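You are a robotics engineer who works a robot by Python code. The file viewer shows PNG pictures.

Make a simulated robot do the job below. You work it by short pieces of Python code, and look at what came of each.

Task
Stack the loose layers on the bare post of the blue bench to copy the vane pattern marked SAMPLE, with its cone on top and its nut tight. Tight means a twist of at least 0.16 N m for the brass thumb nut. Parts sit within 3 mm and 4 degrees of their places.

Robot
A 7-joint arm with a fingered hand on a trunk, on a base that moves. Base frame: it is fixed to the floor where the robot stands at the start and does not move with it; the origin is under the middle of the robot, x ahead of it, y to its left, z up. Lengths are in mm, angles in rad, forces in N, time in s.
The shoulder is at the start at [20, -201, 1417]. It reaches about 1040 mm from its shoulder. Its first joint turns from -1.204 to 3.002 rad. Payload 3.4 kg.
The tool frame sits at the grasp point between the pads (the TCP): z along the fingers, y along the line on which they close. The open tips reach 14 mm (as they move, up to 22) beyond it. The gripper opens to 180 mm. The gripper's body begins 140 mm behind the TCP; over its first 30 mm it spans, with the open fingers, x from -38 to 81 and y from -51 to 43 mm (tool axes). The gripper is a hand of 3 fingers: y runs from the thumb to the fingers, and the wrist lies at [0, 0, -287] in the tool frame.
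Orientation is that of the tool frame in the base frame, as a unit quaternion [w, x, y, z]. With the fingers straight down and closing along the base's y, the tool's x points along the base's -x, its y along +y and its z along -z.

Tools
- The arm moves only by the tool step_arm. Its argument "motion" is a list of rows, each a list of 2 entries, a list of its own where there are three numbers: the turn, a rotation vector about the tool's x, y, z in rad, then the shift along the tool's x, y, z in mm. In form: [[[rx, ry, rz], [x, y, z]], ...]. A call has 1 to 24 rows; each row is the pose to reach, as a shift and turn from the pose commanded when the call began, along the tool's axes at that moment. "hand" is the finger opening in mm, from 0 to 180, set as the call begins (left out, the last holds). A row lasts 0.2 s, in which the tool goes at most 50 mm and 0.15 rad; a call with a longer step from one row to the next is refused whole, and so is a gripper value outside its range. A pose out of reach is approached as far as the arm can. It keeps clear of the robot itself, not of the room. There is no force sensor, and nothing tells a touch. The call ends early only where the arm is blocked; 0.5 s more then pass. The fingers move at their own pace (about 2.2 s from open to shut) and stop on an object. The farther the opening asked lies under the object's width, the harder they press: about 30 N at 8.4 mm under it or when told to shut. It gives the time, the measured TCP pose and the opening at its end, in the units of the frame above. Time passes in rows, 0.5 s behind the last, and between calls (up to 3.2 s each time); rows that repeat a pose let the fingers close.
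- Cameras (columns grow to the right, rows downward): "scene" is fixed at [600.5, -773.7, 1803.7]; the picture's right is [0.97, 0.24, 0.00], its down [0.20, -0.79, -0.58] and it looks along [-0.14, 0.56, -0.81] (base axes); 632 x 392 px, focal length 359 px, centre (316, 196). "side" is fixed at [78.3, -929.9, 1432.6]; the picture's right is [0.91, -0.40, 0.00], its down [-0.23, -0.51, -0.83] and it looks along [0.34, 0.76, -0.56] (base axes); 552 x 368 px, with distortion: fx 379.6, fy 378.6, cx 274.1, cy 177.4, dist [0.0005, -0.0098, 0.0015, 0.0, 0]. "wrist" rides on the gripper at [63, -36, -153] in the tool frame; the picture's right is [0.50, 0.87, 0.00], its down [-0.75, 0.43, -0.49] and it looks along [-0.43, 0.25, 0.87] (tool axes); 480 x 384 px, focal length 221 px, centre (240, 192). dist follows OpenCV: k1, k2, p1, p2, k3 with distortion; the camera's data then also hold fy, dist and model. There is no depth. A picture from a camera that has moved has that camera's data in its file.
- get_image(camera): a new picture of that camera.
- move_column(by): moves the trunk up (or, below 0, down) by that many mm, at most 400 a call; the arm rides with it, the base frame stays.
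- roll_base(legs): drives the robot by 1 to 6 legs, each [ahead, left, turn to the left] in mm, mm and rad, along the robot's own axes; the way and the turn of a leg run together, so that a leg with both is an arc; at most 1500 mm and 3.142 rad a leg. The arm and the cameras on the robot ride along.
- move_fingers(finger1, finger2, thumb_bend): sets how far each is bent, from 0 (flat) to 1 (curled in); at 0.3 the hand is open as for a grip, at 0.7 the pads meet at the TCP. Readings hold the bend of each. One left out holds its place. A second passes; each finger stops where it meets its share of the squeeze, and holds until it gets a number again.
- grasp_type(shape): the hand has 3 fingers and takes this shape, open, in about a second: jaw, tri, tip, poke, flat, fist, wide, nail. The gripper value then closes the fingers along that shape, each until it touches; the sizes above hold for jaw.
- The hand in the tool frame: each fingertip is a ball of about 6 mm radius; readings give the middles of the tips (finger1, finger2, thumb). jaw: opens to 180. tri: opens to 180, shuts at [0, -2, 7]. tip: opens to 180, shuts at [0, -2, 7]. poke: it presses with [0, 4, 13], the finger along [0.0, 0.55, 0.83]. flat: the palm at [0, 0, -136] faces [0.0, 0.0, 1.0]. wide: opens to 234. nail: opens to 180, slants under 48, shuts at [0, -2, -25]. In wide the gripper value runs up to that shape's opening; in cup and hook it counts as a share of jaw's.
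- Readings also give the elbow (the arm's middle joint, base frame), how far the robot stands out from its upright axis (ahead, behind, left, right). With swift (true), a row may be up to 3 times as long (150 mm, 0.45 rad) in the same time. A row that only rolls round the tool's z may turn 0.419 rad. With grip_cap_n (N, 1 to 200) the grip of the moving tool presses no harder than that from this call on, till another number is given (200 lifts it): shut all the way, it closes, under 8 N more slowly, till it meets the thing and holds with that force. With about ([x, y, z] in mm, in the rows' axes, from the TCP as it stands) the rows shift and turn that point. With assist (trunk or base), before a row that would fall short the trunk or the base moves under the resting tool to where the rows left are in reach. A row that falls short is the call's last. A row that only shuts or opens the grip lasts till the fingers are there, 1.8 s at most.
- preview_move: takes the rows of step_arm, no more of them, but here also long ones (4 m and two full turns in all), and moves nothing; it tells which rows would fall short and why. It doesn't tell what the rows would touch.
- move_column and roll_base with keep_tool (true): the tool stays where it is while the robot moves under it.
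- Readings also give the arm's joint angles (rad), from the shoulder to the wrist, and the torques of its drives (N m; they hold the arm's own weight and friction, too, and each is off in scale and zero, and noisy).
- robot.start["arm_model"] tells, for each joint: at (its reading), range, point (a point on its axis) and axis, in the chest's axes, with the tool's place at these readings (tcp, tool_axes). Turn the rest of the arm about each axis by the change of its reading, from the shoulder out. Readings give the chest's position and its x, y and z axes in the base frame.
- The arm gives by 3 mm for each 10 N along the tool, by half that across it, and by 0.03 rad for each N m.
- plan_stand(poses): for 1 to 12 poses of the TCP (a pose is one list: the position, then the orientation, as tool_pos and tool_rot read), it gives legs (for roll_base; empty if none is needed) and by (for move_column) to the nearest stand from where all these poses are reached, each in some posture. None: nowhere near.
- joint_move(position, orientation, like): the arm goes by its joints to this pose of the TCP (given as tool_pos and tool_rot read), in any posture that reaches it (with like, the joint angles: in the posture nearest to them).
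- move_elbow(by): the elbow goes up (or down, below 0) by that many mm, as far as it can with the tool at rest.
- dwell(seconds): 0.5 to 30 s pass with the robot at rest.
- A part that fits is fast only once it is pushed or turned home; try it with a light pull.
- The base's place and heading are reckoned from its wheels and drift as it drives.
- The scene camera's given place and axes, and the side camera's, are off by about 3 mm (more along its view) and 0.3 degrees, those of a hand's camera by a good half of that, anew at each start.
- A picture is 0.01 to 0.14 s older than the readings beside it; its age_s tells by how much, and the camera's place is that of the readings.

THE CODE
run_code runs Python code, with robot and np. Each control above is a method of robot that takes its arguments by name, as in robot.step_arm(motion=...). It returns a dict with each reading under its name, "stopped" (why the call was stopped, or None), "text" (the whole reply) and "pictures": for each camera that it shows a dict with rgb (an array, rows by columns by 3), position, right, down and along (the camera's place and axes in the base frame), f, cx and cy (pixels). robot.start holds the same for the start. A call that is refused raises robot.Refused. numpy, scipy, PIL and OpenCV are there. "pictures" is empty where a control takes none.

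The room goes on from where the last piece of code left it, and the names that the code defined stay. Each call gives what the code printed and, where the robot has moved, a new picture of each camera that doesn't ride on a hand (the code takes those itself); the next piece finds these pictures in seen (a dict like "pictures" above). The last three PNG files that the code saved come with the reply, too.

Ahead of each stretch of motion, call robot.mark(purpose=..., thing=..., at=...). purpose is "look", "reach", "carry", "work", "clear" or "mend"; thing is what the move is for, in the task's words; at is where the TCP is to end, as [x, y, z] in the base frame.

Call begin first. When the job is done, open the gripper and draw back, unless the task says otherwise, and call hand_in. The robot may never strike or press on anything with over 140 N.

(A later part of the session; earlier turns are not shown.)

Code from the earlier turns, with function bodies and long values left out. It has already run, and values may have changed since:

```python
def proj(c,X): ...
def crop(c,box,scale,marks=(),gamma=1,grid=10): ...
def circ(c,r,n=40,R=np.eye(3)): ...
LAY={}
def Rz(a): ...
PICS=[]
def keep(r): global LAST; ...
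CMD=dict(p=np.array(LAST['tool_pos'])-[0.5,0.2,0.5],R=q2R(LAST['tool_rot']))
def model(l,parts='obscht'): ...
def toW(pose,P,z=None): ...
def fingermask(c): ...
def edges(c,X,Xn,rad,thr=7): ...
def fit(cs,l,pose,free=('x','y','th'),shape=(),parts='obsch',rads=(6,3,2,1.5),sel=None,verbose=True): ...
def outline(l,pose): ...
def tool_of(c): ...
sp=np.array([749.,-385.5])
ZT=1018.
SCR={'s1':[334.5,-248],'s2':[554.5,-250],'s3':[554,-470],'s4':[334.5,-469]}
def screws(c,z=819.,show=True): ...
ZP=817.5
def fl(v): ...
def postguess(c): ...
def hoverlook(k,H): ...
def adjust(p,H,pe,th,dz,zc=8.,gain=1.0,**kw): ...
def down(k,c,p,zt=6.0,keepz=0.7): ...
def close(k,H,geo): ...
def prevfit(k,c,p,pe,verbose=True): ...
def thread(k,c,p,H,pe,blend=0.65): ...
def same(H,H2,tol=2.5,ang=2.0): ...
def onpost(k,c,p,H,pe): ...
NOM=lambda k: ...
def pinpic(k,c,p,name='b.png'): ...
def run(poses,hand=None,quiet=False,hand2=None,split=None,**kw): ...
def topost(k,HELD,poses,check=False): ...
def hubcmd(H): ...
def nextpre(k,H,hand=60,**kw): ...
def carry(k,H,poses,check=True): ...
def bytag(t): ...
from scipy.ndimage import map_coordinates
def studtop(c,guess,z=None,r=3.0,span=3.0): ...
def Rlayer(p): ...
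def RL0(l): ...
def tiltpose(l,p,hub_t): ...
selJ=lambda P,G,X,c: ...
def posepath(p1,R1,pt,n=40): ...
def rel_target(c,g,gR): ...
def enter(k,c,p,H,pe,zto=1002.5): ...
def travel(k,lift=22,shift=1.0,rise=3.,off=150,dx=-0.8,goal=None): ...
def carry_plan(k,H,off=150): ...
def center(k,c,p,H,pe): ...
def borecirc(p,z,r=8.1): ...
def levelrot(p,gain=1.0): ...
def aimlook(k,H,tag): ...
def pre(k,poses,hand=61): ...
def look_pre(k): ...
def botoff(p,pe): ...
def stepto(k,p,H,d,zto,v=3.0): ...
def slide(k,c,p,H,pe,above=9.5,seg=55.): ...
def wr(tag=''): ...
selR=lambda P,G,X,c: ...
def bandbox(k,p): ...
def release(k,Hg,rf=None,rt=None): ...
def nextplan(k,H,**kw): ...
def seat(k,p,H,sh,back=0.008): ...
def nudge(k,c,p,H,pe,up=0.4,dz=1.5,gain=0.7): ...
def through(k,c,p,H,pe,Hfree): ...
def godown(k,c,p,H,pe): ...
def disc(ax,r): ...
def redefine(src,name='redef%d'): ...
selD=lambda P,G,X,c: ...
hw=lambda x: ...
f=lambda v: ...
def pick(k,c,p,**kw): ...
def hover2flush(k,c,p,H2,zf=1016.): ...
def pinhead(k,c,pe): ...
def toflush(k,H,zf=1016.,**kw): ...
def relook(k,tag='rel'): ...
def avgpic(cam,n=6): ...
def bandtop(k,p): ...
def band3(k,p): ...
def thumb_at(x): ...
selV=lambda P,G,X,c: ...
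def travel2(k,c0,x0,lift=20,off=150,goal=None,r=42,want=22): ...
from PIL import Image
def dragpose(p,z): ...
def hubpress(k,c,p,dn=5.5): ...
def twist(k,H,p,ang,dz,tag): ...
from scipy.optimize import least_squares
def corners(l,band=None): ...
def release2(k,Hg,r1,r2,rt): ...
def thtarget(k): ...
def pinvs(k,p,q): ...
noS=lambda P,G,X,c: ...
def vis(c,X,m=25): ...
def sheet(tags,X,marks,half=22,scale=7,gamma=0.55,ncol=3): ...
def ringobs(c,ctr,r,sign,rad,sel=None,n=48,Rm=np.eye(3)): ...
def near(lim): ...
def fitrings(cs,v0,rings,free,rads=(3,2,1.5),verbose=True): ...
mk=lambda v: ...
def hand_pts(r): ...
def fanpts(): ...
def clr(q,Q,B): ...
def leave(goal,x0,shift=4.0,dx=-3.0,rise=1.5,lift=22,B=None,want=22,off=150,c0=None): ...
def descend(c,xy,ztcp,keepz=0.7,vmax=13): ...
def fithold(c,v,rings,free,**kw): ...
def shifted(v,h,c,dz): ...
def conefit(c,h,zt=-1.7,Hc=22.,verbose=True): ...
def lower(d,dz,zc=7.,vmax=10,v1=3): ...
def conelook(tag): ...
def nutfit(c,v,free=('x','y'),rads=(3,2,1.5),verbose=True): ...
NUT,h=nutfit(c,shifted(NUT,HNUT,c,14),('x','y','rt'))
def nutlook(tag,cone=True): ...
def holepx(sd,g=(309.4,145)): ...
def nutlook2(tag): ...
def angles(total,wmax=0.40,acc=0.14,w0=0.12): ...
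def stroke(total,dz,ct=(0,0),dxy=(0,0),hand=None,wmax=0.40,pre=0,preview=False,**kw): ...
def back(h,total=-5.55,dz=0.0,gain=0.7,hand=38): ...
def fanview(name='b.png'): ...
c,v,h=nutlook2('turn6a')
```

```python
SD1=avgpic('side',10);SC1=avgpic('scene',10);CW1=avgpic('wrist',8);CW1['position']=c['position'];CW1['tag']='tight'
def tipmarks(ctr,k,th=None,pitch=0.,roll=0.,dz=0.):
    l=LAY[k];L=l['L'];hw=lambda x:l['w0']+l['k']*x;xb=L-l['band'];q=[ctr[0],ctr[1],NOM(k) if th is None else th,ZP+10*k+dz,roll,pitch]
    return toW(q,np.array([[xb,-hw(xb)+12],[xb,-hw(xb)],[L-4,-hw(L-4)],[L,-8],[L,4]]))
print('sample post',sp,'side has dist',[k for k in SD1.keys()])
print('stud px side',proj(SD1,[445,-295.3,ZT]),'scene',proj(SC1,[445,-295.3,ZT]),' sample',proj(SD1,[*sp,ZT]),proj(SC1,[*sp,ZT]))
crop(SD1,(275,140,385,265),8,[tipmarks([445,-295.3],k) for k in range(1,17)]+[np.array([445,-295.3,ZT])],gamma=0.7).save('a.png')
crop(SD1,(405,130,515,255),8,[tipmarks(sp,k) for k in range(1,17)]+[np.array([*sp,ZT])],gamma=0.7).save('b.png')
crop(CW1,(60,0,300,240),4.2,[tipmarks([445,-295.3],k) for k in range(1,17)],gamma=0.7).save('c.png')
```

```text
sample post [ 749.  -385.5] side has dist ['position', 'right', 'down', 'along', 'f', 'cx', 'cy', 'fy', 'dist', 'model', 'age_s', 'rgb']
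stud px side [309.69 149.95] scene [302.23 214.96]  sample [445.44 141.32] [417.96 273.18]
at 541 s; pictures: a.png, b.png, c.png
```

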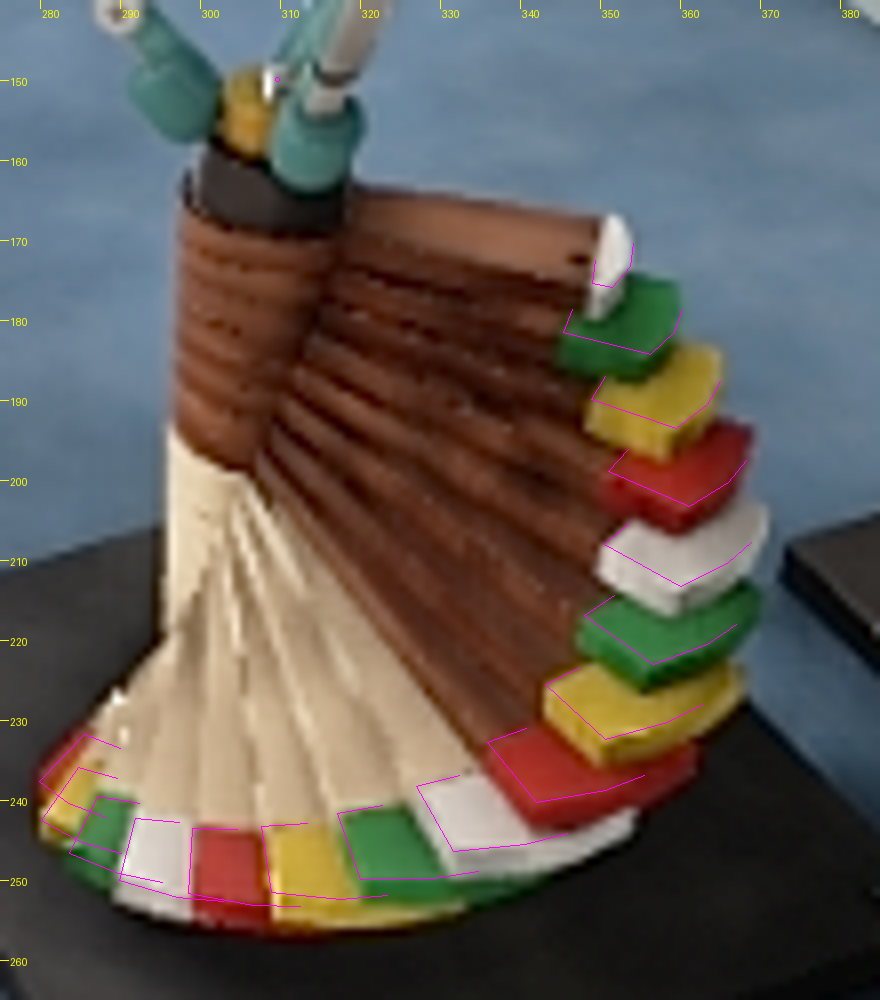

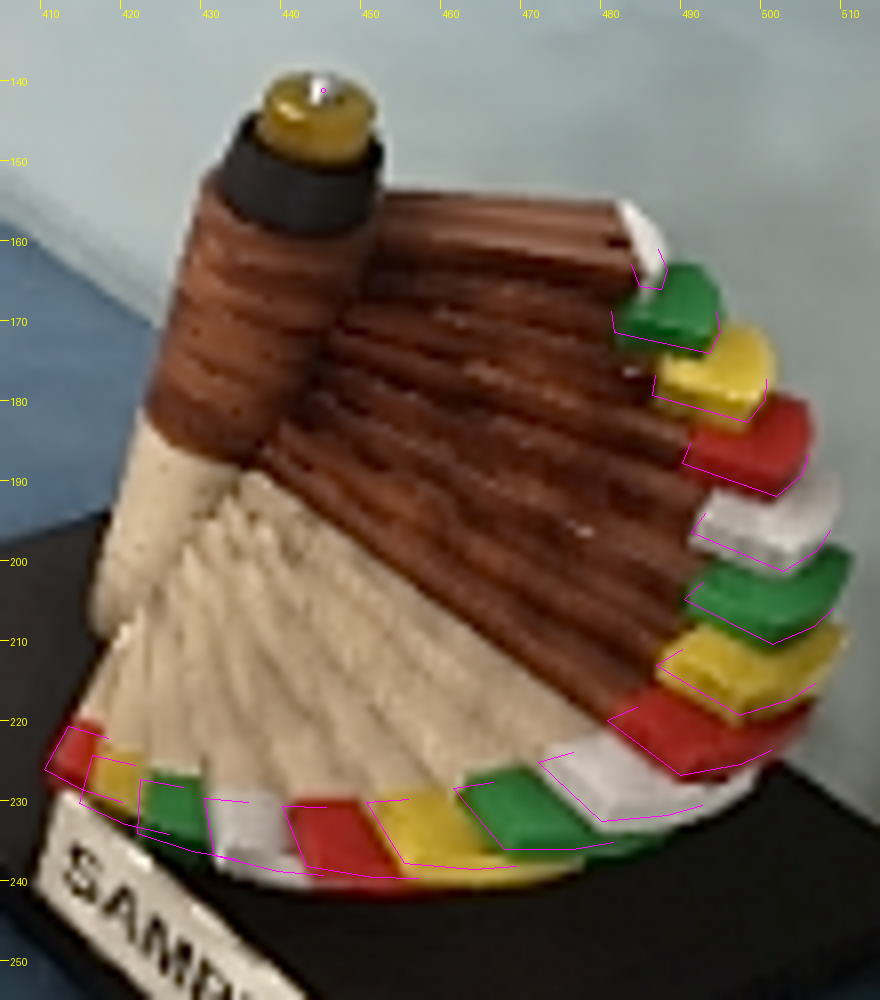

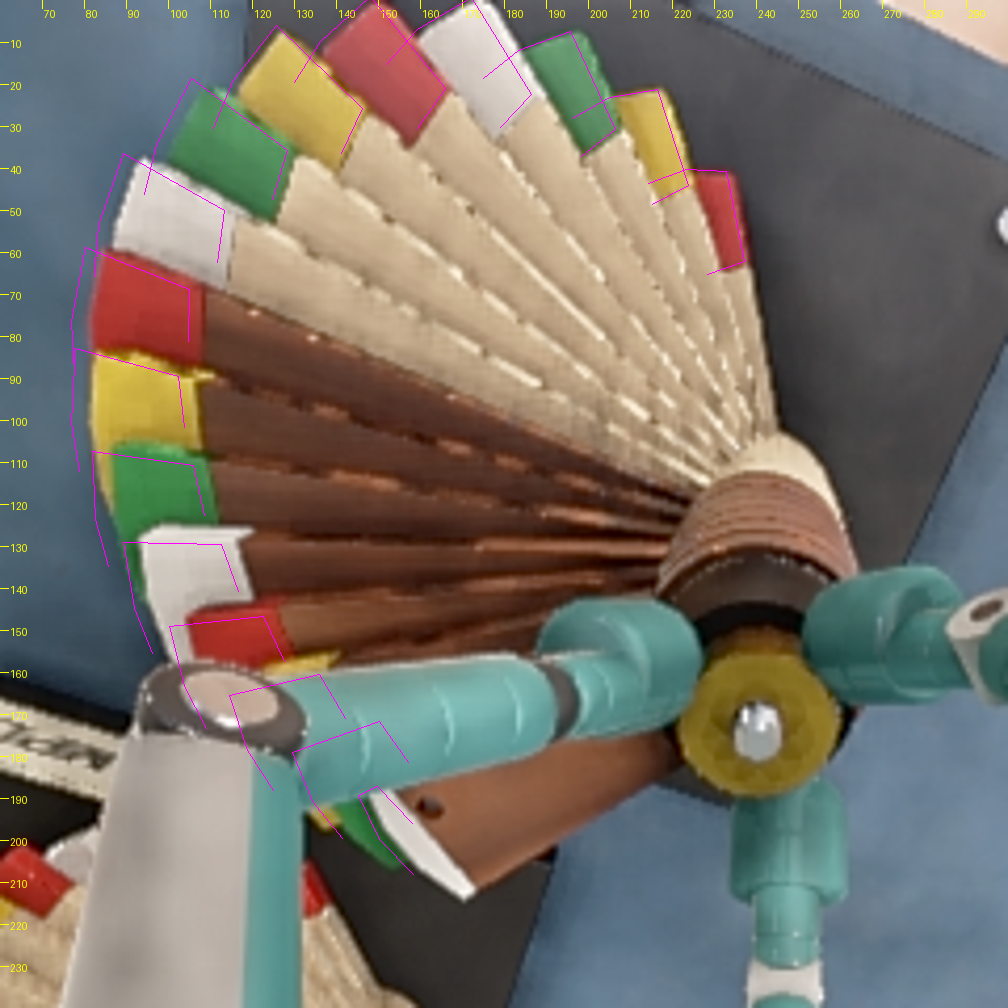

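```python
print(SCR)
S4=np.array(SCR if np.ndim(SCR)==2 else list(SCR.values()))
print(S4)
S3=np.c_[S4[:,:2],np.full(len(S4),S4[0,2] if S4.shape[1]>2 else 820.)]
print('side',proj(SD1,S3));print('scene',proj(SC1,S3));print('wrist',proj(CW1,S3))
crop(SD1,(245,195,405,300),6.2,[x for x in S3],gamma=0.6).save('a.png')
crop(SC1,(240,200,360,330),7.6,[x for x in S3]+[tipmarks([445,-295.3],k) for k in range(1,17)],gamma=0.6).save('b.png')
crop(SC1,(350,255,470,375),8,[tipmarks(sp,k) for k in range(1,17)],gamma=0.6).save('c.png')
```

```text
{'s1': [333.9, -250.75], 's2': [554.5, -251.7], 's3': [554, -470], 's4': [334.5, -469]}
[[ 333.9  -250.75]
 [ 554.5  -251.7 ]
 [ 554.   -470.  ]
 [ 334.5  -469.  ]]
side [[257.51 220.09]
 [334.21 198.68]
 [385.24 252.4 ]
 [297.42 283.29]]
scene [[273.89 230.07]
 [342.46 245.39]
 [326.3  314.88]
 [250.24 295.6 ]]
wrist [[300.79  51.29]
 [241.78 187.89]
 [115.92 146.32]
 [133.33 -25.37]]
at 541 s; pictures: a.png, b.png, c.png
```

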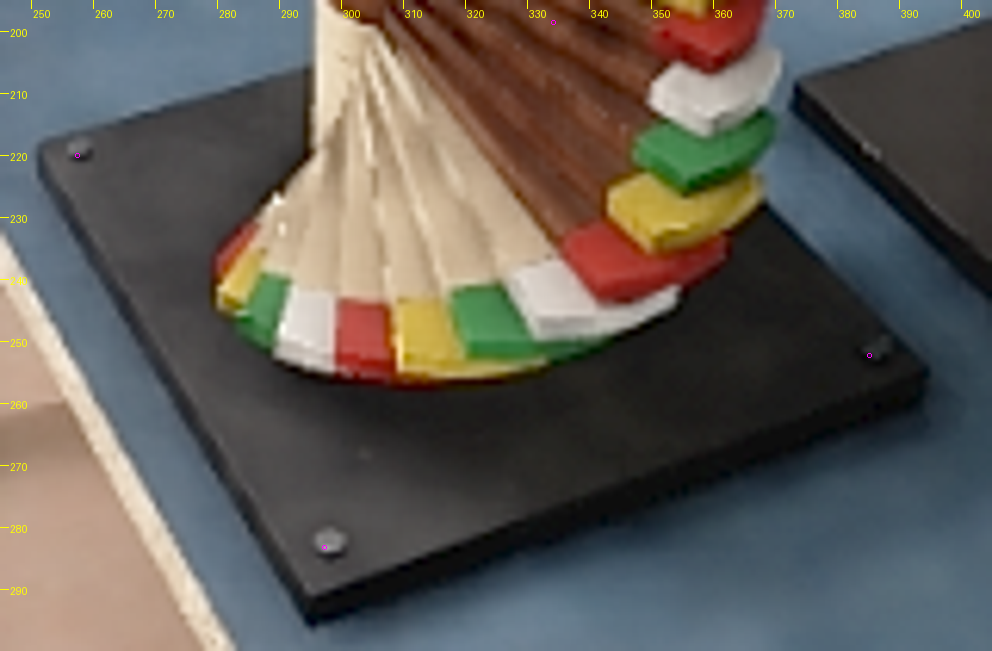

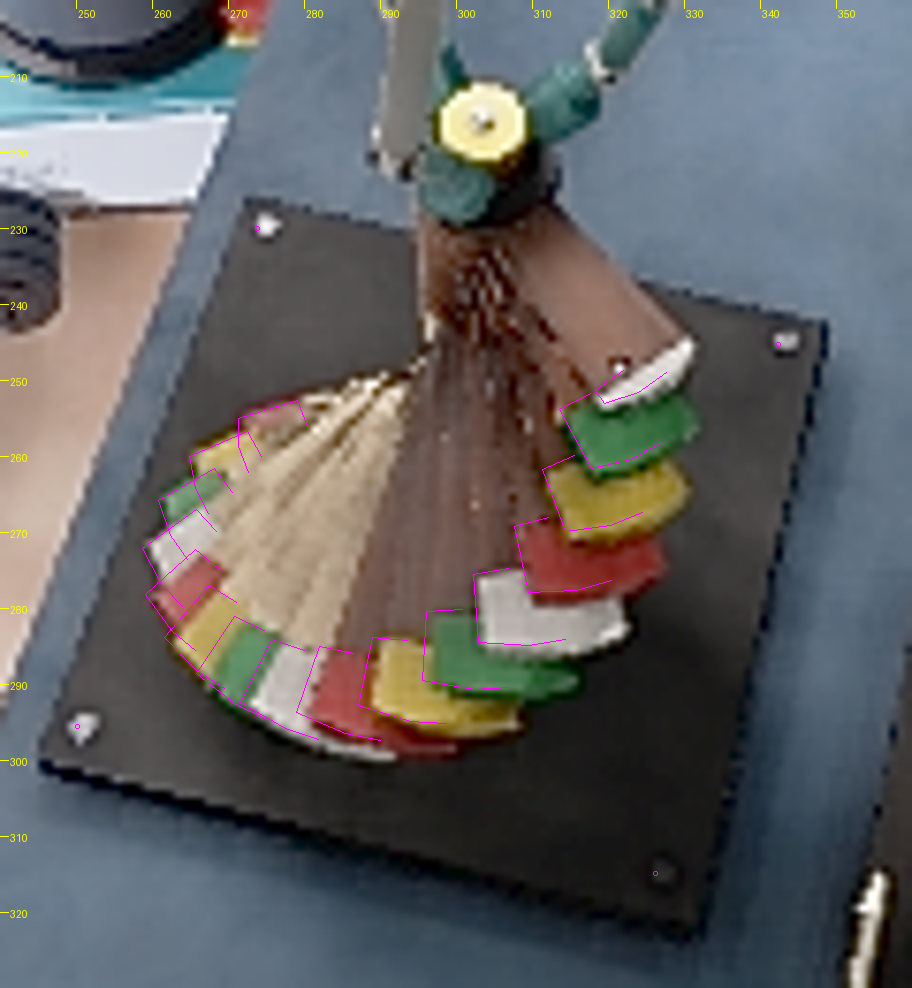

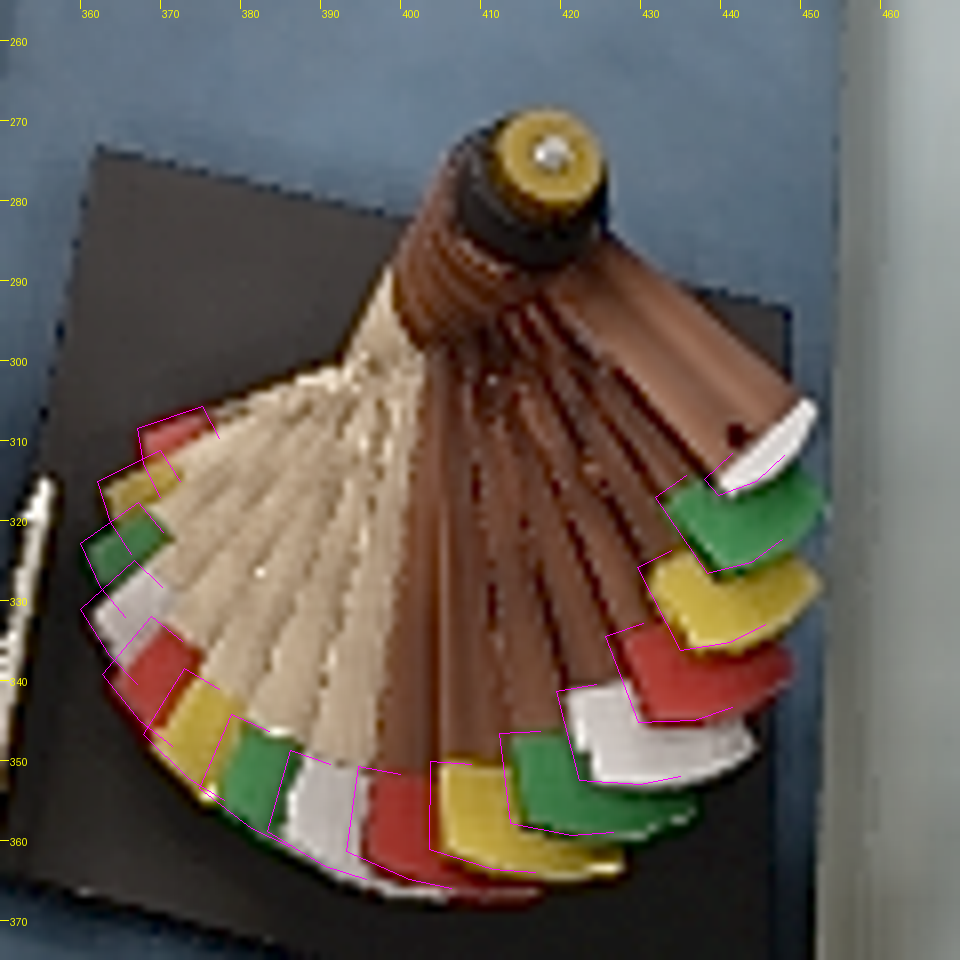

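```python
def bandedge(c,ctr,k,th,dz=0.,ys=None,off=(0,0),rad=2.5):
    """height of the band line (mm over flat) that explains the picture"""
    l=LAY[k];hw=l['w0']+l['k']*(l['L']-l['band']);xb=l['L']-l['band']
    ys=np.linspace(-hw+3,-hw+9,5) if ys is None else ys
    for it in range(3):
        q=[ctr[0],ctr[1],th,ZP+10*k+dz,0,0];P=np.c_[np.full(len(ys),xb),ys]
        X=toW(q,P);u=proj(c,X)+off;ut=proj(c,toW(q,P+[0,0.5]))+off-u;un=proj(c,toW(q,P+[0.5,0]))+off-u
        n=np.c_[ut[:,1],-ut[:,0]];n/=np.linalg.norm(n,axis=1)[:,None];n*=np.sign((n*un).sum(1))[:,None]
        s=np.arange(-rad-1,rad+1.01,0.1);Q=u[:,None]+s[None,:,None]*n[:,None]-0.5
        if Q.min()<1 or Q[...,1].max()>c['rgb'].shape[0]-2: return np.nan,np.nan
        pr=np.stack([map_coordinates(c['rgb'][...,j].astype(float),[Q[...,1],Q[...,0]],order=1) for j in range(3)],-1).mean(0)
        a,b=pr[:12].mean(0),pr[-12:].mean(0);w=np.clip((pr-a)@(b-a)/((b-a)@(b-a)),0,1);e=s[-1]-w.sum()*0.1+0.05
        g=((proj(c,X+[0,0,1])-proj(c,X))*n).sum(1).mean()
        dz+=np.clip(e/g,-6,6)
    return dz,g
TH=np.array([NOM(k) for k in range(1,17)])
for nm_,cc,ctr,off in (('side mine',SD1,[445,-295.3],(0.3,-1.05)),('side sample',SD1,sp,(0.3,-1.05)),('scene mine',SC1,[445,-295.3],(1.1,-0.1)),('scene sample',SC1,sp,(1.0,0.6))):
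    r=[bandedge(cc,ctr,k,NOM(k),off=np.array(off)) for k in range(1,17)]
    print(nm_,'dz',np.round([x[0] for x in r],1),'\n    px/mm',np.round([x[1] for x in r],2))
for tg in ('tight','relcone','seatcone','hovercone','turn5a','turn4a','hover16','flush16','back5'):
    cc=CW1 if tg=='tight' else bytag(tg)
    o=screws(cc,show=False)
    r=[bandedge(cc,[445,-295.3],k,NOM(k),dz=-min(k-1,8)*0.8,rad=3) for k in range(1,14)]
    print(tg,{a:(b-SCR[a]).round(1).tolist() for a,b in o.items()},np.round([x[0] for x in r],1))
```

```text
side mine dz [ 3.2 -8.1 -1.5 -0.3 -1.9 -2.3 -2.9 -3.7 -3.3 -3.2 -3.2 -2.8 -2.9 -5.2 -6.   6. ] 
    px/mm [-0.3  -0.31 -0.33 -0.34 -0.34 -0.35 -0.35 -0.34 -0.33 -0.31 -0.28 -0.25 -0.21 -0.16 -0.1  -0.01]
side sample dz [ 0.3  0.8  0.9  1.   0.5 -0.5  1.   2.2  3.   1.9  0.1  2.1 -6.   3.8 18.   1.3] 
    px/mm [-0.32 -0.33 -0.34 -0.34 -0.34 -0.34 -0.33 -0.31 -0.28 -0.23 -0.17 -0.1  -0.    0.09  0.19  0.26]
scene mine dz [ 1.2 -4.3 -5.2 -2.1 -0.2 -5.8 -3.2 -2.4 -6.5 -2.8 -3.3 -3.4 -4.8 -4.7 -4.1 -0.1] 
    px/mm [-0.03 -0.04 -0.06 -0.07 -0.09 -0.1  -0.12 -0.13 -0.14 -0.15 -0.15 -0.16 -0.16 -0.16 -0.15 -0.14]
scene sample dz [ 2.   4.8  1.6  5.   2.1  0.7 -0.1 -3.9  2.9  5.3  2.8  4.3 -0.9 -9.2 -0.1 -1.9] 
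    px/mm [-0.1  -0.11 -0.11 -0.11 -0.12 -0.12 -0.12 -0.11 -0.11 -0.11 -0.1  -0.09 -0.08 -0.06 -0.05 -0.02]
tight {'s1': [1.5, 2.4], 's2': [-0.7, 12.5]} [-18.   -5.6  -6.2  -3.5  -4.8  -3.8  -5.7  -5.   -5.5  -6.7  -6.6  -6.2  -5.5]
relcone {'s1': [1.5, 1.9], 's2': [-13.1, 6.8]} [-18.   -7.6  -4.3  -5.4  -5.   -4.7  -7.1  -6.6  -7.2  -8.4  -8.1  -7.6  -6.3]
seatcone {'s1': [1.5, 1.9], 's2': [-14.9, 7.7]} [-18.   -5.6  -4.3  -4.3  -5.2  -4.7  -6.7  -6.1  -7.   -8.3  -7.6  -7.3  -6.1]
hovercone {'s1': [1.0, 3.4], 's2': [-10.1, 4.3]} [-18.    7.7  -8.6  -7.2  -7.   -7.   -9.2  -9.1 -10.  -11.9 -10.4  -9.8  -8.6]
turn5a {'s1': [0.8, 1.8], 's2': [-10.7, 10.8]} [  1.8   1.7  -0.2  -1.1  -2.8  -2.7  -4.1   1.4 -14.2   1.2  -6.7  -7.   -6. ]
turn4a {'s1': [1.3, 1.8], 's2': [-12.0, 8.5]} [ -7.    0.2  -2.2  -1.6  -4.   -4.   -4.7   3.3 -15.1  -2.6  -7.8  -6.9  -6.7]
hover16 {'s2': [-4.4, 10.2]} [-15.   -0.6  -5.   -3.1  -5.3  -5.6  -7.   -7.   -7.7  -9.8  -8.8  -8.9  -7.2]
flush16 {'s2': [-10.7, 3.8]} [-7.3 -4.2 -3.4 -3.3 -4.7 -5.4 -6.  -5.7 -6.8 -7.6 -7.4 -7.3  2.3]
back5 {'s1': [0.3, 3.1], 's2': [-3.2, -8.4]} [-18.   -5.8  -5.6  -5.3   nan   nan   nan   nan   nan   nan -10.3  -9.5  -8.3]
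at 541 s; pictures: none, as the robot has not moved
```

```python
def sideedge(c,ctr,k,th,dz,off=(0,0),rad=2.2):
    l=LAY[k];xb=l['L']-l['band'];xs=np.linspace(xb+5,l['L']-9,6)
    if k==16: return np.nan,np.nan
    for it in range(3):
        q=[ctr[0],ctr[1],th,ZP+10*k+dz,0,0];P=np.c_[xs,-(l['w0']+l['k']*xs)];X=toW(q,P)
        nW=Rz(th)@[-l['k'],-1,0];vis_=(np.array(c['position'])-X.mean(0))@nW>0
        if vis_: X=X-[0,0,10]
        u=proj(c,X)+off;ut=proj(c,X+Rz(th)@[0.5,-0.5*l['k'],0])+off-u;un=proj(c,X+0.5*nW)+off-u
        n=np.c_[ut[:,1],-ut[:,0]];n/=np.linalg.norm(n,axis=1)[:,None];n*=np.sign((n*un).sum(1))[:,None]
        s=np.arange(-rad-0.8,rad+0.81,0.1);Q=u[:,None]+s[None,:,None]*n[:,None]-0.5
        if Q.min()<1 or Q[...,1].max()>c['rgb'].shape[0]-2: return np.nan,np.nan
        pr=np.stack([map_coordinates(c['rgb'][...,j].astype(float),[Q[...,1],Q[...,0]],order=1) for j in range(3)],-1).mean(0)
        pr=pr/(pr.sum(1,keepdims=True)+20)
        a,b=pr[:10].mean(0),pr[-10:].mean(0);w=np.clip((pr-a)@(b-a)/((b-a)@(b-a)),0,1);e=s[-1]-w.sum()*0.1+0.05
        Xr=(X-[*ctr,0])@Rz(np.radians(1)).T+[*ctr,0];g=((proj(c,Xr)-proj(c,X))*n).sum(1).mean()
        th+=np.radians(np.clip(e/g,-1.5,1.5))
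    return np.degrees(th-NOM(k)),g
DZ=np.array([0,-0.4,-0.9,-1.5,-2.1,-2.8,-3.4,-3.9,-4.2,-4.3,-4.2,-4.0,-3.6,-3.2,-2.7,-2.4])
np.set_printoptions(linewidth=200)
for nm_,cc,ctr,off,dz in (('side mine',SD1,[445,-295.3],(0.3,-1.05),DZ),('side sample',SD1,sp,(0.3,-1.05),0*DZ),('scene mine',SC1,[445,-295.3],(1.1,-0.1),DZ),('scene sample',SC1,sp,(1.0,0.6),0*DZ)):
    r=[sideedge(cc,ctr,k,NOM(k),dz[k-1],off=np.array(off)) for k in range(1,16)]
    print('%-13s'%nm_,np.round([x[0] for x in r],1))
for tg in ('tight','relcone','turn5a','back5'):
    cc=CW1 if tg=='tight' else bytag(tg)
    r=[sideedge(cc,[445.6,-294.3],k,NOM(k),DZ[k-1],rad=3) for k in range(1,16)]
    print('%-13s'%tg,np.round([x[0] for x in r],1))
```

```text
side mine     [-2.4 -0.4 -0.1 -0.8  0.2  0.2  0.5 -0.   0.3  0.3  0.2 -1.  -0.2 -0.8 -0.7]
side sample   [-1.4  1.9  1.2  0.5  1.5  1.2  1.9  1.1  2.1  1.9  2.6  1.5  3.2  3.4  4.5]
scene mine    [-4.1 -3.8 -1.6 -1.1  0.2  0.1  0.4 -0.3  0.1  0.  -0.1 -0.7 -0.3 -0.6 -1.2]
scene sample  [-2.9 -0.4  0.2 -0.2  0.6  0.3  1.   0.3  1.3  0.9  1.5  0.9  1.5  1.5  2. ]
tight         [-1.6 -1.7 -0.9 -1.1 -0.1  0.1  0.1 -0.4 -0.1 -0.1 -0.5 -0.9 -0.5 -0.8  0.4]
relcone       [-1.2 -1.3 -0.8  nan  nan  nan  nan -0.1  0.3  0.3  0.  -0.4 -0.2 -0.7  1.1]
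turn5a        [-1.7 -1.6 -1.1 -1.3 -0.2 -0.3 -0.1 -0.6  0.3 -2.1 -0.4 -1.1 -0.9 -1.6 -1.5]
back5         [-2.1 -1.8 -1.4  nan  nan  nan  nan  nan  nan  nan  nan -1.  -0.8 -1.5 -1.7]
at 541 s; pictures: none, as the robot has not moved
```

```python
def topfit(c,ctr,th,dz=0.,tilt=(0,0),free=('x','y','th'),rads=(2.5,1.8,1.3),verbose=True):
    sel=lambda P,G,X,c_:((G=='s')|(G=='c')|(G=='h')|((G=='S')&False))&(P[:,0]>34)
    return fit(c,LAY[16],[ctr[0],ctr[1],th,ZP+160+dz,*tilt],free,sel=sel,rads=rads,verbose=verbose)[0]
def withoff(c,off):
    c=dict(c);c['cx']=c['cx']+off[0];c['cy']=c['cy']+off[1];c.pop('lin',None);return c
SCs=withoff(SC1,(0.8,0.8));SCm=withoff(SC1,(1.15,0.4))
pS=topfit(SCs,sp,NOM(16));pS2=topfit(SCs,sp,NOM(16),free=('th',))
pM=topfit(SCm,[445,-295.3],NOM(16)-0.02,tilt=(0.02,0.02));pM2=topfit(SCm,[445,-295.3],NOM(16)-0.02,tilt=(0.02,0.02),free=('th',))
a=crop(SCs,(402,262,458,326),14,outline(LAY[16],pS2)+[circ([*sp,1011],15),circ([*sp,998],19.5),circ([*sp,827],26),circ([*sp,ZT],3)],gamma=0.7);a.save('a.png')
b=crop(SCm,(285,203,341,267),14,outline(LAY[16],pM2)+[circ([445,-295.3,1011],15),circ([445,-295.3,ZT],3)],gamma=0.7);b.save('b.png')
# wrist pictures that show the sample's top layer
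tip=toW([*sp,NOM(16),ZP+160,0,0],np.array([[90.,0],[30,0]]))
L=[]
for x in PICS:
    v1,v2=vis(x,tip[0],15),vis(x,tip[1],15)
    if v1 and v2:
        fm=x.get('fm');u=np.array([v1[0],v2[0]]).astype(int)
        if fm is None: fm=fingermask(x)
        if not fm[u[:,1],u[:,0]].any(): L.append((round(v1[1]),x['tag'],u.tolist(),round(float(x['position'][2]))))
print(sorted(L,key=lambda r:-r[3])[:25])
```

```text
fit xy [ 750.73 -383.68] th -37.63 z 977.50 tilt [0. 0.] n 48 inl 0.94 bias -0.18 {} {'h': 0.02, 'c': 0.04, 's': 0.03}
fit xy [ 749.  -385.5] th -35.92 z 977.50 tilt [0. 0.] n 48 inl 0.92 bias -0.05 {} {'h': 0.13, 'c': -0.12, 's': -0.08}
fit xy [ 444.55 -296.23] th -39.53 z 977.50 tilt [1.15 1.15] n 50 inl 0.90 bias 0.44 {} {'h': -0.04, 'c': 0.06, 's': 0.03}
fit xy [ 445.  -295.3] th -40.25 z 977.50 tilt [1.15 1.15] n 50 inl 0.90 bias 0.39 {} {'h': -0.08, 'c': -0.04, 's': 0.01}
[(597, 'start', [[185, 301], [204, 296]], 1351), (317, 'aftercol', [[25, 164], [66, 162]], 1273), (356, 'hovercone', [[45, 297], [74, 288]], 1202), (400, 'hover13', [[276, 330], [287, 311]], 1200), (391, 'hover16', [[198, 331], [215, 314]], 1199), (357, 'hover8', [[421, 297], [422, 274]], 1198), (398, 'hover12', [[303, 326], [312, 306]], 1198), (395, 'hover11', [[330, 319], [338, 298]], 1197), (343, 'hover7', [[454, 280], [453, 257]], 1195), (373, 'flush16', [[197, 345], [214, 327]], 1177), (379, 'flush12', [[306, 339], [316, 319]], 1176), (379, 'flush13', [[278, 346], [290, 326]], 1175), (340, 'flush8', [[431, 311], [433, 288]], 1174), (375, 'flush11', [[335, 332], [344, 312]], 1174), (331, 'flushcone', [[34, 317], [66, 307]], 1173), (329, 'centcone', [[31, 317], [62, 308]], 1171), (365, 'cent16', [[198, 350], [215, 333]], 1169), (373, 'cent13', [[278, 349], [291, 330]], 1168), (349, 'turn6a',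 [[71, 336], [97, 325]], 1168), (333, 'cent8', [[435, 315], [437, 291]], 1167), (370, 'cent11', [[335, 338], [344, 317]], 1167), (371, 'cent12', [[307, 345], [318, 326]], 1166), (323, 'probecone', [[26, 322], [58, 313]], 1164), (358, 'probe16', [[196, 356], [213, 338]], 1162), (327, 'probe8', [[438, 319], [440, 296]], 1161)]
at 541 s; pictures: a.png, b.png
```

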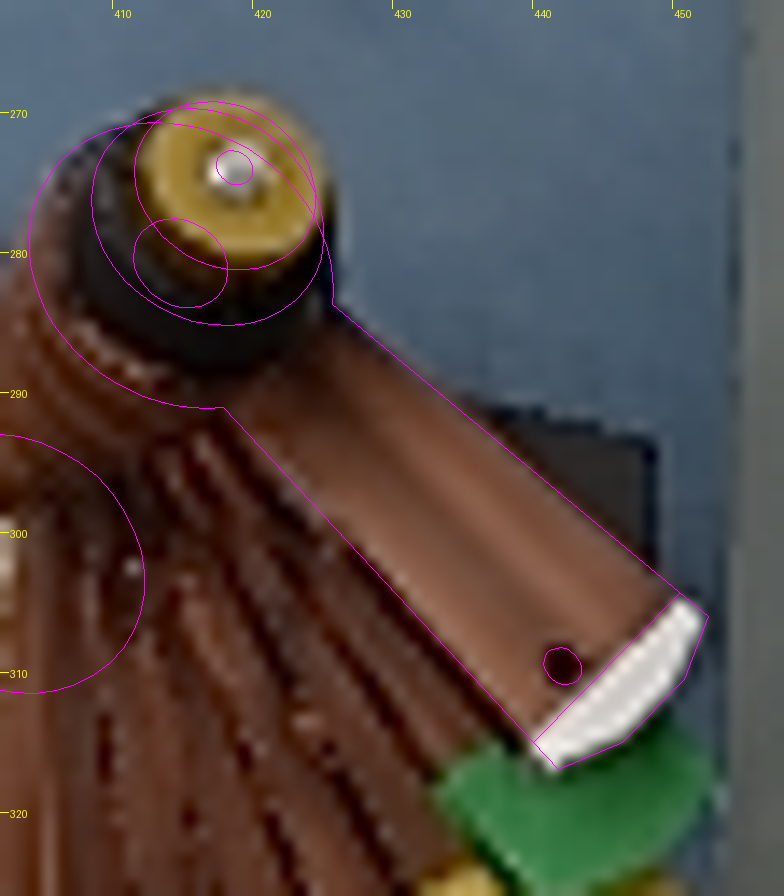

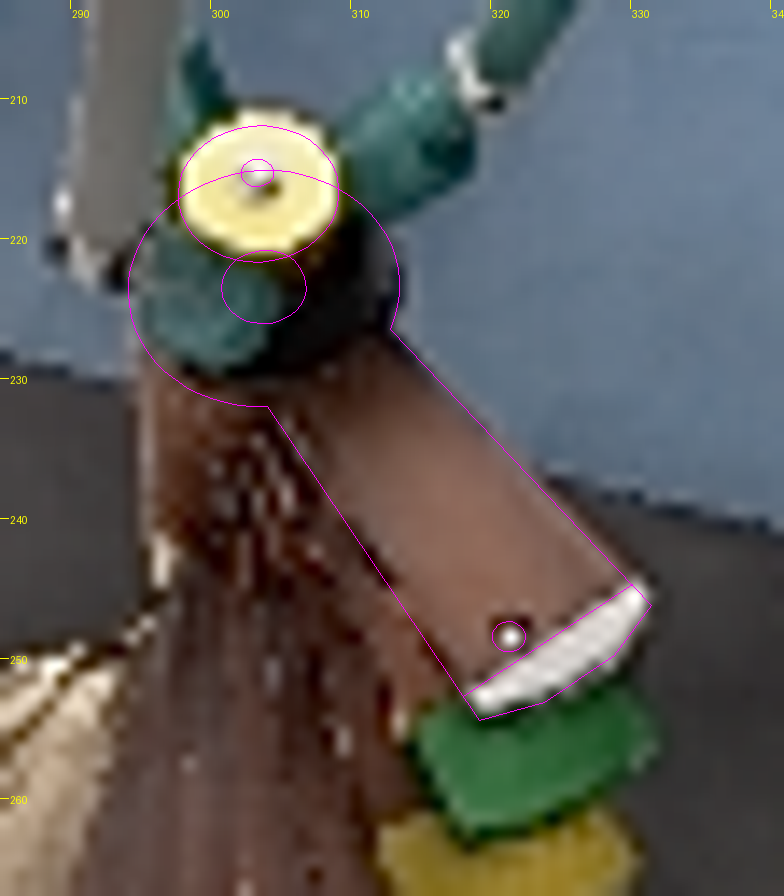

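```python
def multifit(cs,k,p0,parts=('s','S','c','h'),rads=(2.5,1.8,1.3,1.2),xmin=34,Smax=None,show=None):
    l=LAY[k];P,N,G=model(l,'sch');m=np.isin(G,parts)&(P[:,0]>xmin);P,N,G=P[m],N[m],G[m]
    p=np.array(p0,float);off=np.zeros((len(cs),2));bias=np.zeros(len(cs))
    for rad in rads:
        obs=[]
        for i,c_ in enumerate(cs):
            cc=dict(c_);cc['cx']=c_['cx']+off[i,0];cc['cy']=c_['cy']+off[i,1]
            X=toW(p,P);e,n,ok,mag=edges(cc,X,(toW(p,P+N*0.5),toW(p,P+np.c_[-N[:,1],N[:,0]]*0.5)),rad,thr=4);obs.append((e,n,ok))
        def f(v):
            q=p.copy();q[[2,4,5]]=v[:3];X=toW(q,P);o=v[3:].reshape(-1,3)
            return np.concatenate([(((proj(c_,X)+o[i,:2]-obs[i][0])*obs[i][1]).sum(1)+o[i,2]*(G=='h'))[obs[i][2]] for i,c_ in enumerate(cs)]+[o[:,2]*0.3,o[:,:2].ravel()*0.05])
        r=least_squares(f,np.r_[p[[2,4,5]],np.c_[off,bias].ravel()],loss='cauchy',f_scale=0.3,x_scale='jac');p[[2,4,5]]=r.x[:3];o=r.x[3:].reshape(-1,3);off,bias=o[:,:2],o[:,2]
    sd_=np.degrees(np.sqrt(np.diag(np.linalg.inv(r.jac.T@r.jac))[:3]))*0.25
    print('th %.2f roll %.2f pitch %.2f'%tuple(np.degrees(p[[2,4,5]])),'+-',sd_.round(2),'n',len(r.fun),'off',off.round(1).tolist())
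    if show:
        ims=[]
        for i,c_ in enumerate(cs):
            cc=withoff(c_,off[i]);u=proj(cc,toW(p,np.array([[65.,0]]))[0]).astype(int);hf=28 if c_['f']>300 else 62
            ims.append(crop(cc,(u[0]-hf,u[1]-hf,u[0]+hf,u[1]+hf),480/(2*hf),outline(l,p),gamma=0.65,grid=0))
        im=Image.new('RGB',(960,480*int(np.ceil(len(ims)/2))))
        for i,x in enumerate(ims): im.paste(x,((i%2)*480,(i//2)*480))
        im.save(show)
    return p
SDm=withoff(SD1,(0.3,-1.05))
spn=np.array([750.7,-383.7])
print('sample');multifit([SCs,withoff(SD1,(-0.3,-0.9))],16,[*spn,np.radians(-37.6),977.5,0,0]);multifit([SCs,withoff(SD1,(-0.3,-0.9)),bytag('hovercone')],16,[*spn,np.radians(-37.6),977.5,0,0],show='a.png')
print('mine');p0=[444.6,-296,np.radians(-39.6),977.8,0.03,0.03]
multifit([SCm,SDm],16,p0);pm=multifit([SCm,SDm,CW1,bytag('turn5a')],16,p0,show='b.png');multifit([CW1,bytag('turn5a'),bytag('back5'),bytag('turn5b')],16,p0,show='c.png')
```

```text
sample
th -38.15 roll -0.53 pitch -1.33 +- [0.47 0.37 0.5 ] n 149 off [[-0.0, 0.1], [0.7, 0.0]]
th -38.06 roll -0.43 pitch -1.09 +- [0.45 0.31 0.48] n 201 off [[-0.0, 0.1], [0.8, -0.0], [-1.0, -1.2]]
mine
th -38.73 roll -1.90 pitch 4.18 +- [0.5  0.39 0.54] n 153 off [[0.1, -0.7], [0.2, -1.1]]
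th -39.55 roll -1.34 pitch 3.23 +- [0.23 0.38 0.44] n 254 off [[0.4, -0.6], [0.2, -0.9], [-0.1, 2.2], [0.6, 0.9]]
th -39.98 roll 0.31 pitch 3.17 +- [0.13 0.45 0.32] n 222 off [[0.1, 2.4], [1.2, 1.0], [0.2, 2.5], [0.0, -1.0]]
at 541 s; pictures: a.png, b.png, c.png
```

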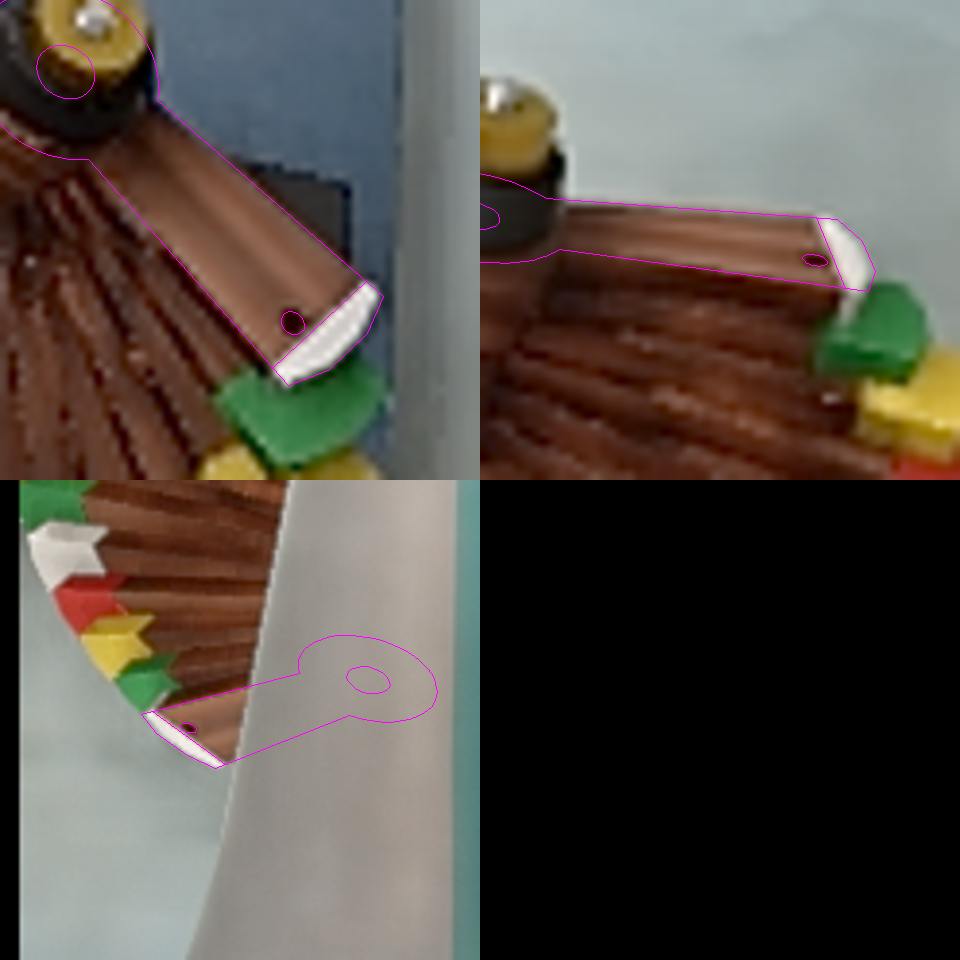

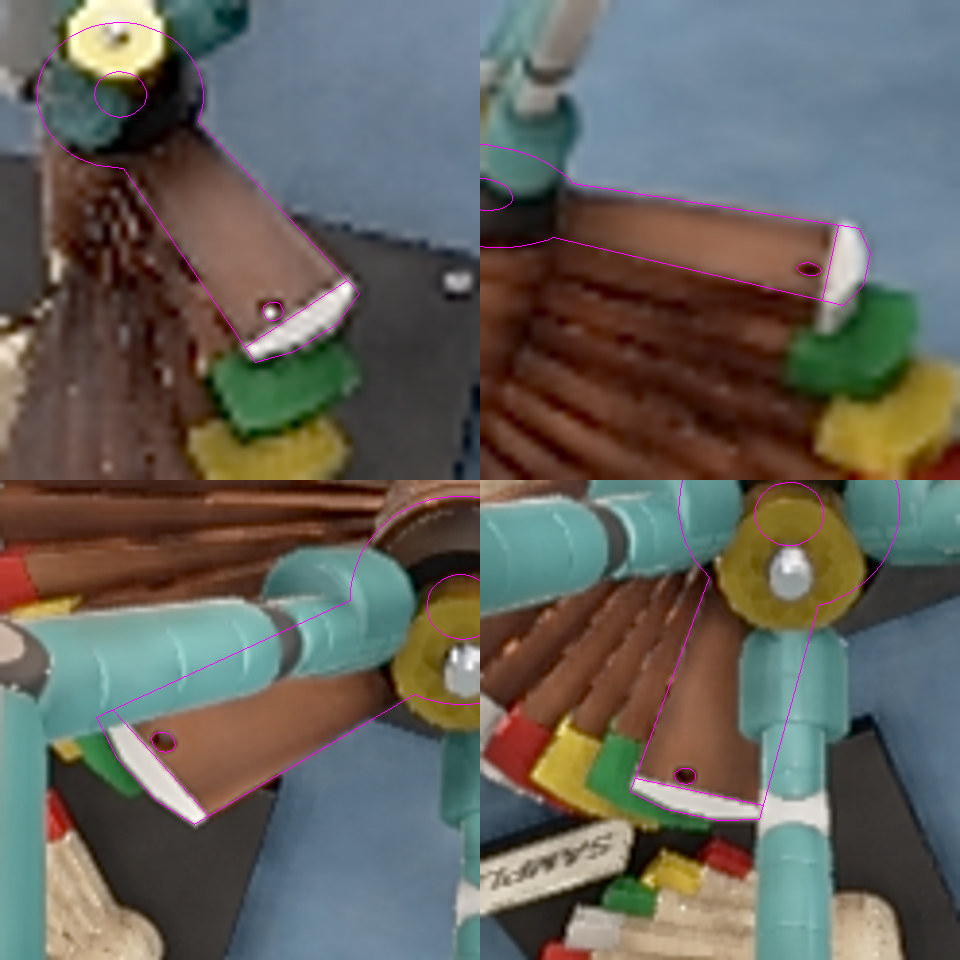

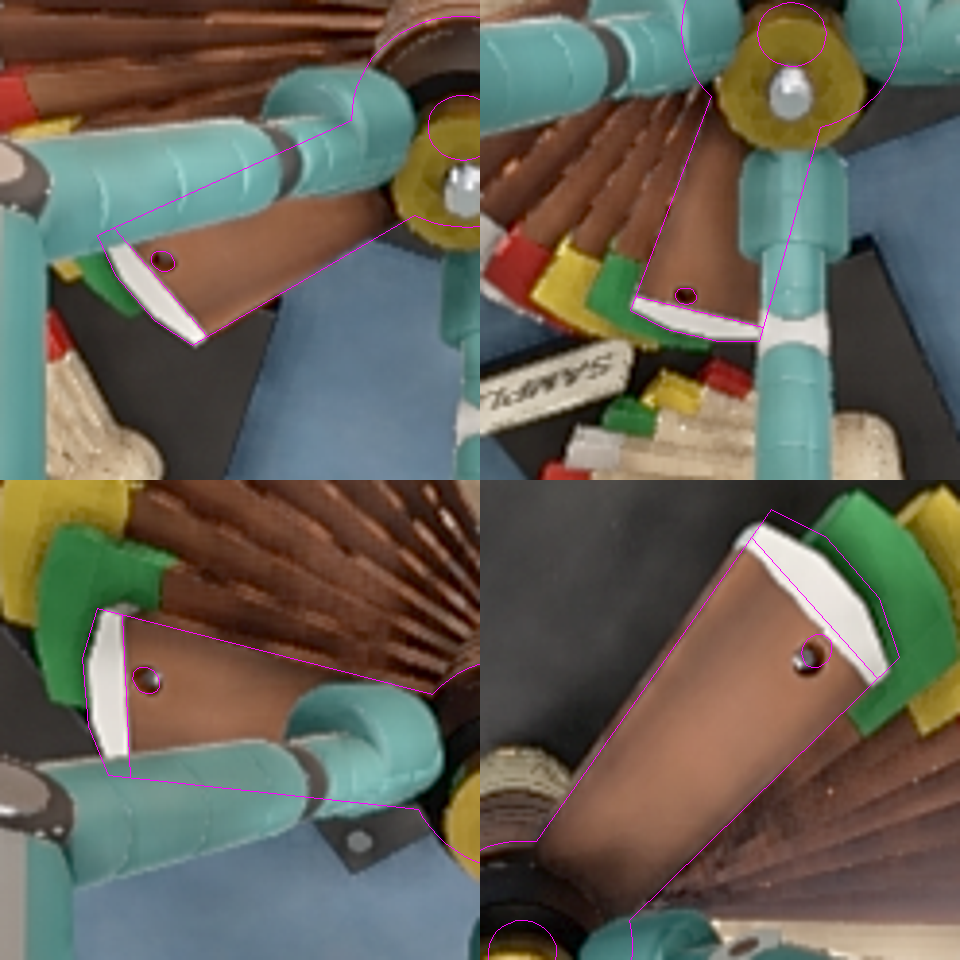

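```python
AX=np.array([445.,-295.3])
def anchored(tg,zN):
    c_=CW1 if tg=='tight' else bytag(tg);c_=dict(c_);t,R=tool_of(c_)
    v=shifted(NUT,np.array([0,0,2.5]),c_,13);v=fitrings([c_],v,[('zt','rt',1,None)],['x','y','rt'],rads=(3,2,1.5),verbose=False)
    dz=zN-v['zt'];c_['position']=np.array(c_['position'])+np.r_[AX-[v['x'],v['y']],dz];c_['tag']=tg;return c_,v['rt']
def jointfit(cs,k,p0,rads=(5,3,2,1.5),show=None,free=(0,1,2,3,4,5),parts='osch'):
    l=LAY[k];P,N,G=model(l,parts);p=np.array(p0,float);free=list(free)
    for rad in rads:
        obs=[]
        for c_ in cs:
            X=toW(p,P);e,n,ok,mag=edges(c_,X,(toW(p,P+N*0.5),toW(p,P+np.c_[-N[:,1],N[:,0]]*0.5)),rad if rad<3 else rad,thr=5)
            d=np.array(c_['position'])[:2]-AX;d/=np.linalg.norm(d);U=(X[:,:2]-p[:2]);U/=np.linalg.norm(U,axis=1)[:,None]
            ok&=np.where(G=='o',(U@d>0.55)&(rad<3),P[:,0]>45)
            if rad>3: ok&=G!='h'
            obs.append((e,n,ok))
        def f(v):
            q=p.copy();q[free]=v;X=toW(q,P)
            return np.concatenate([((proj(c_,X)-o[0])*o[1]).sum(1)[o[2]] for c_,o in zip(cs,obs)]+[(q[:2]-AX)*1.5,[(q[3]-p0[3])*0.4]])
        r=least_squares(f,p[free],loss='cauchy',f_scale=max(0.35,rad/5),x_scale='jac');p[free]=r.x
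    print('xy',p[:2]-AX,'z %.2f'%p[3],'th %.2f roll %.2f pitch %.2f'%tuple(np.degrees(p[[2,4,5]])),'n',len(r.fun),'inl %.2f'%np.mean(abs(r.fun)<0.6),'z at r=87: %.1f'%(p[3]-87*np.sin(p[5])))
    if show:
        im=Image.new('RGB',(1200,400*int(np.ceil(len(cs)/3))))
        for i,cc in enumerate(cs):
            u=proj(cc,toW(p,np.array([[38.,0]]))[0]).astype(int);hf=80
            im.paste(crop(cc,(u[0]-hf,u[1]-hf,u[0]+hf,u[1]+hf),2.5,outline(l,p),gamma=0.6,grid=0),((i%3)*400,(i//3)*400))
        im.save(show)
    return p
A=[anchored(t,1012.) for t in ('turn5b','back5','tight','turn5a','back4','turn4b')];print([round(a[1],2) for a in A]);A=[a[0] for a in A]
for z0,pt in ((978,0.03),(977,0.06)): pm=jointfit(A,16,[*AX,np.radians(-39.6),z0,0,pt],show='a.png')
```

```text
[np.float64(14.46), np.float64(14.38), np.float64(14.63), np.float64(14.69), np.float64(14.47), np.float64(14.51)]
xy [1.41 0.56] z 974.06 th -40.20 roll -2.29 pitch 0.57 n 383 inl 0.64 z at r=87: 973.2
xy [1.41 0.56] z 974.07 th -40.20 roll -2.27 pitch 0.59 n 382 inl 0.64 z at r=87: 973.2
at 541 s; pictures: a.png
```

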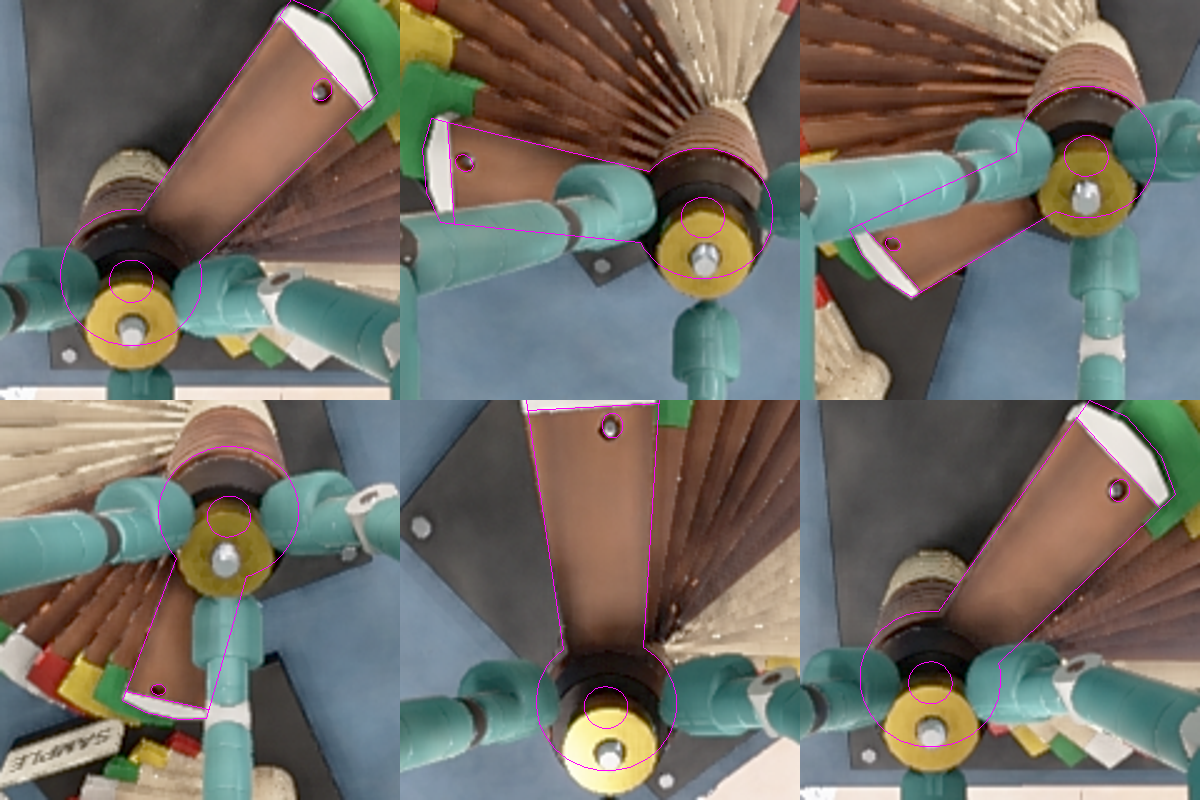

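```python
c1=bytag('pre14');c2=bytag('low14');c3=bytag('lowcone')
print(c1['position'],c2['position'],c3['position'])
crop(c1,(0,20,130,175),7,[],gamma=1.0).save('a.png')
Image.fromarray(c3['rgb']).resize((1200,960),Image.LANCZOS).save('b.png')
crop(SD1,(275,185,325,260),13,[],gamma=1.0,grid=5).save('c.png')
```

```text
[ 390.5 -208.8  991.2] [ 392.1 -209.5  970.1] [ 286.6 -571.   972.8]
at 541 s; pictures: a.png, b.png, c.png
```

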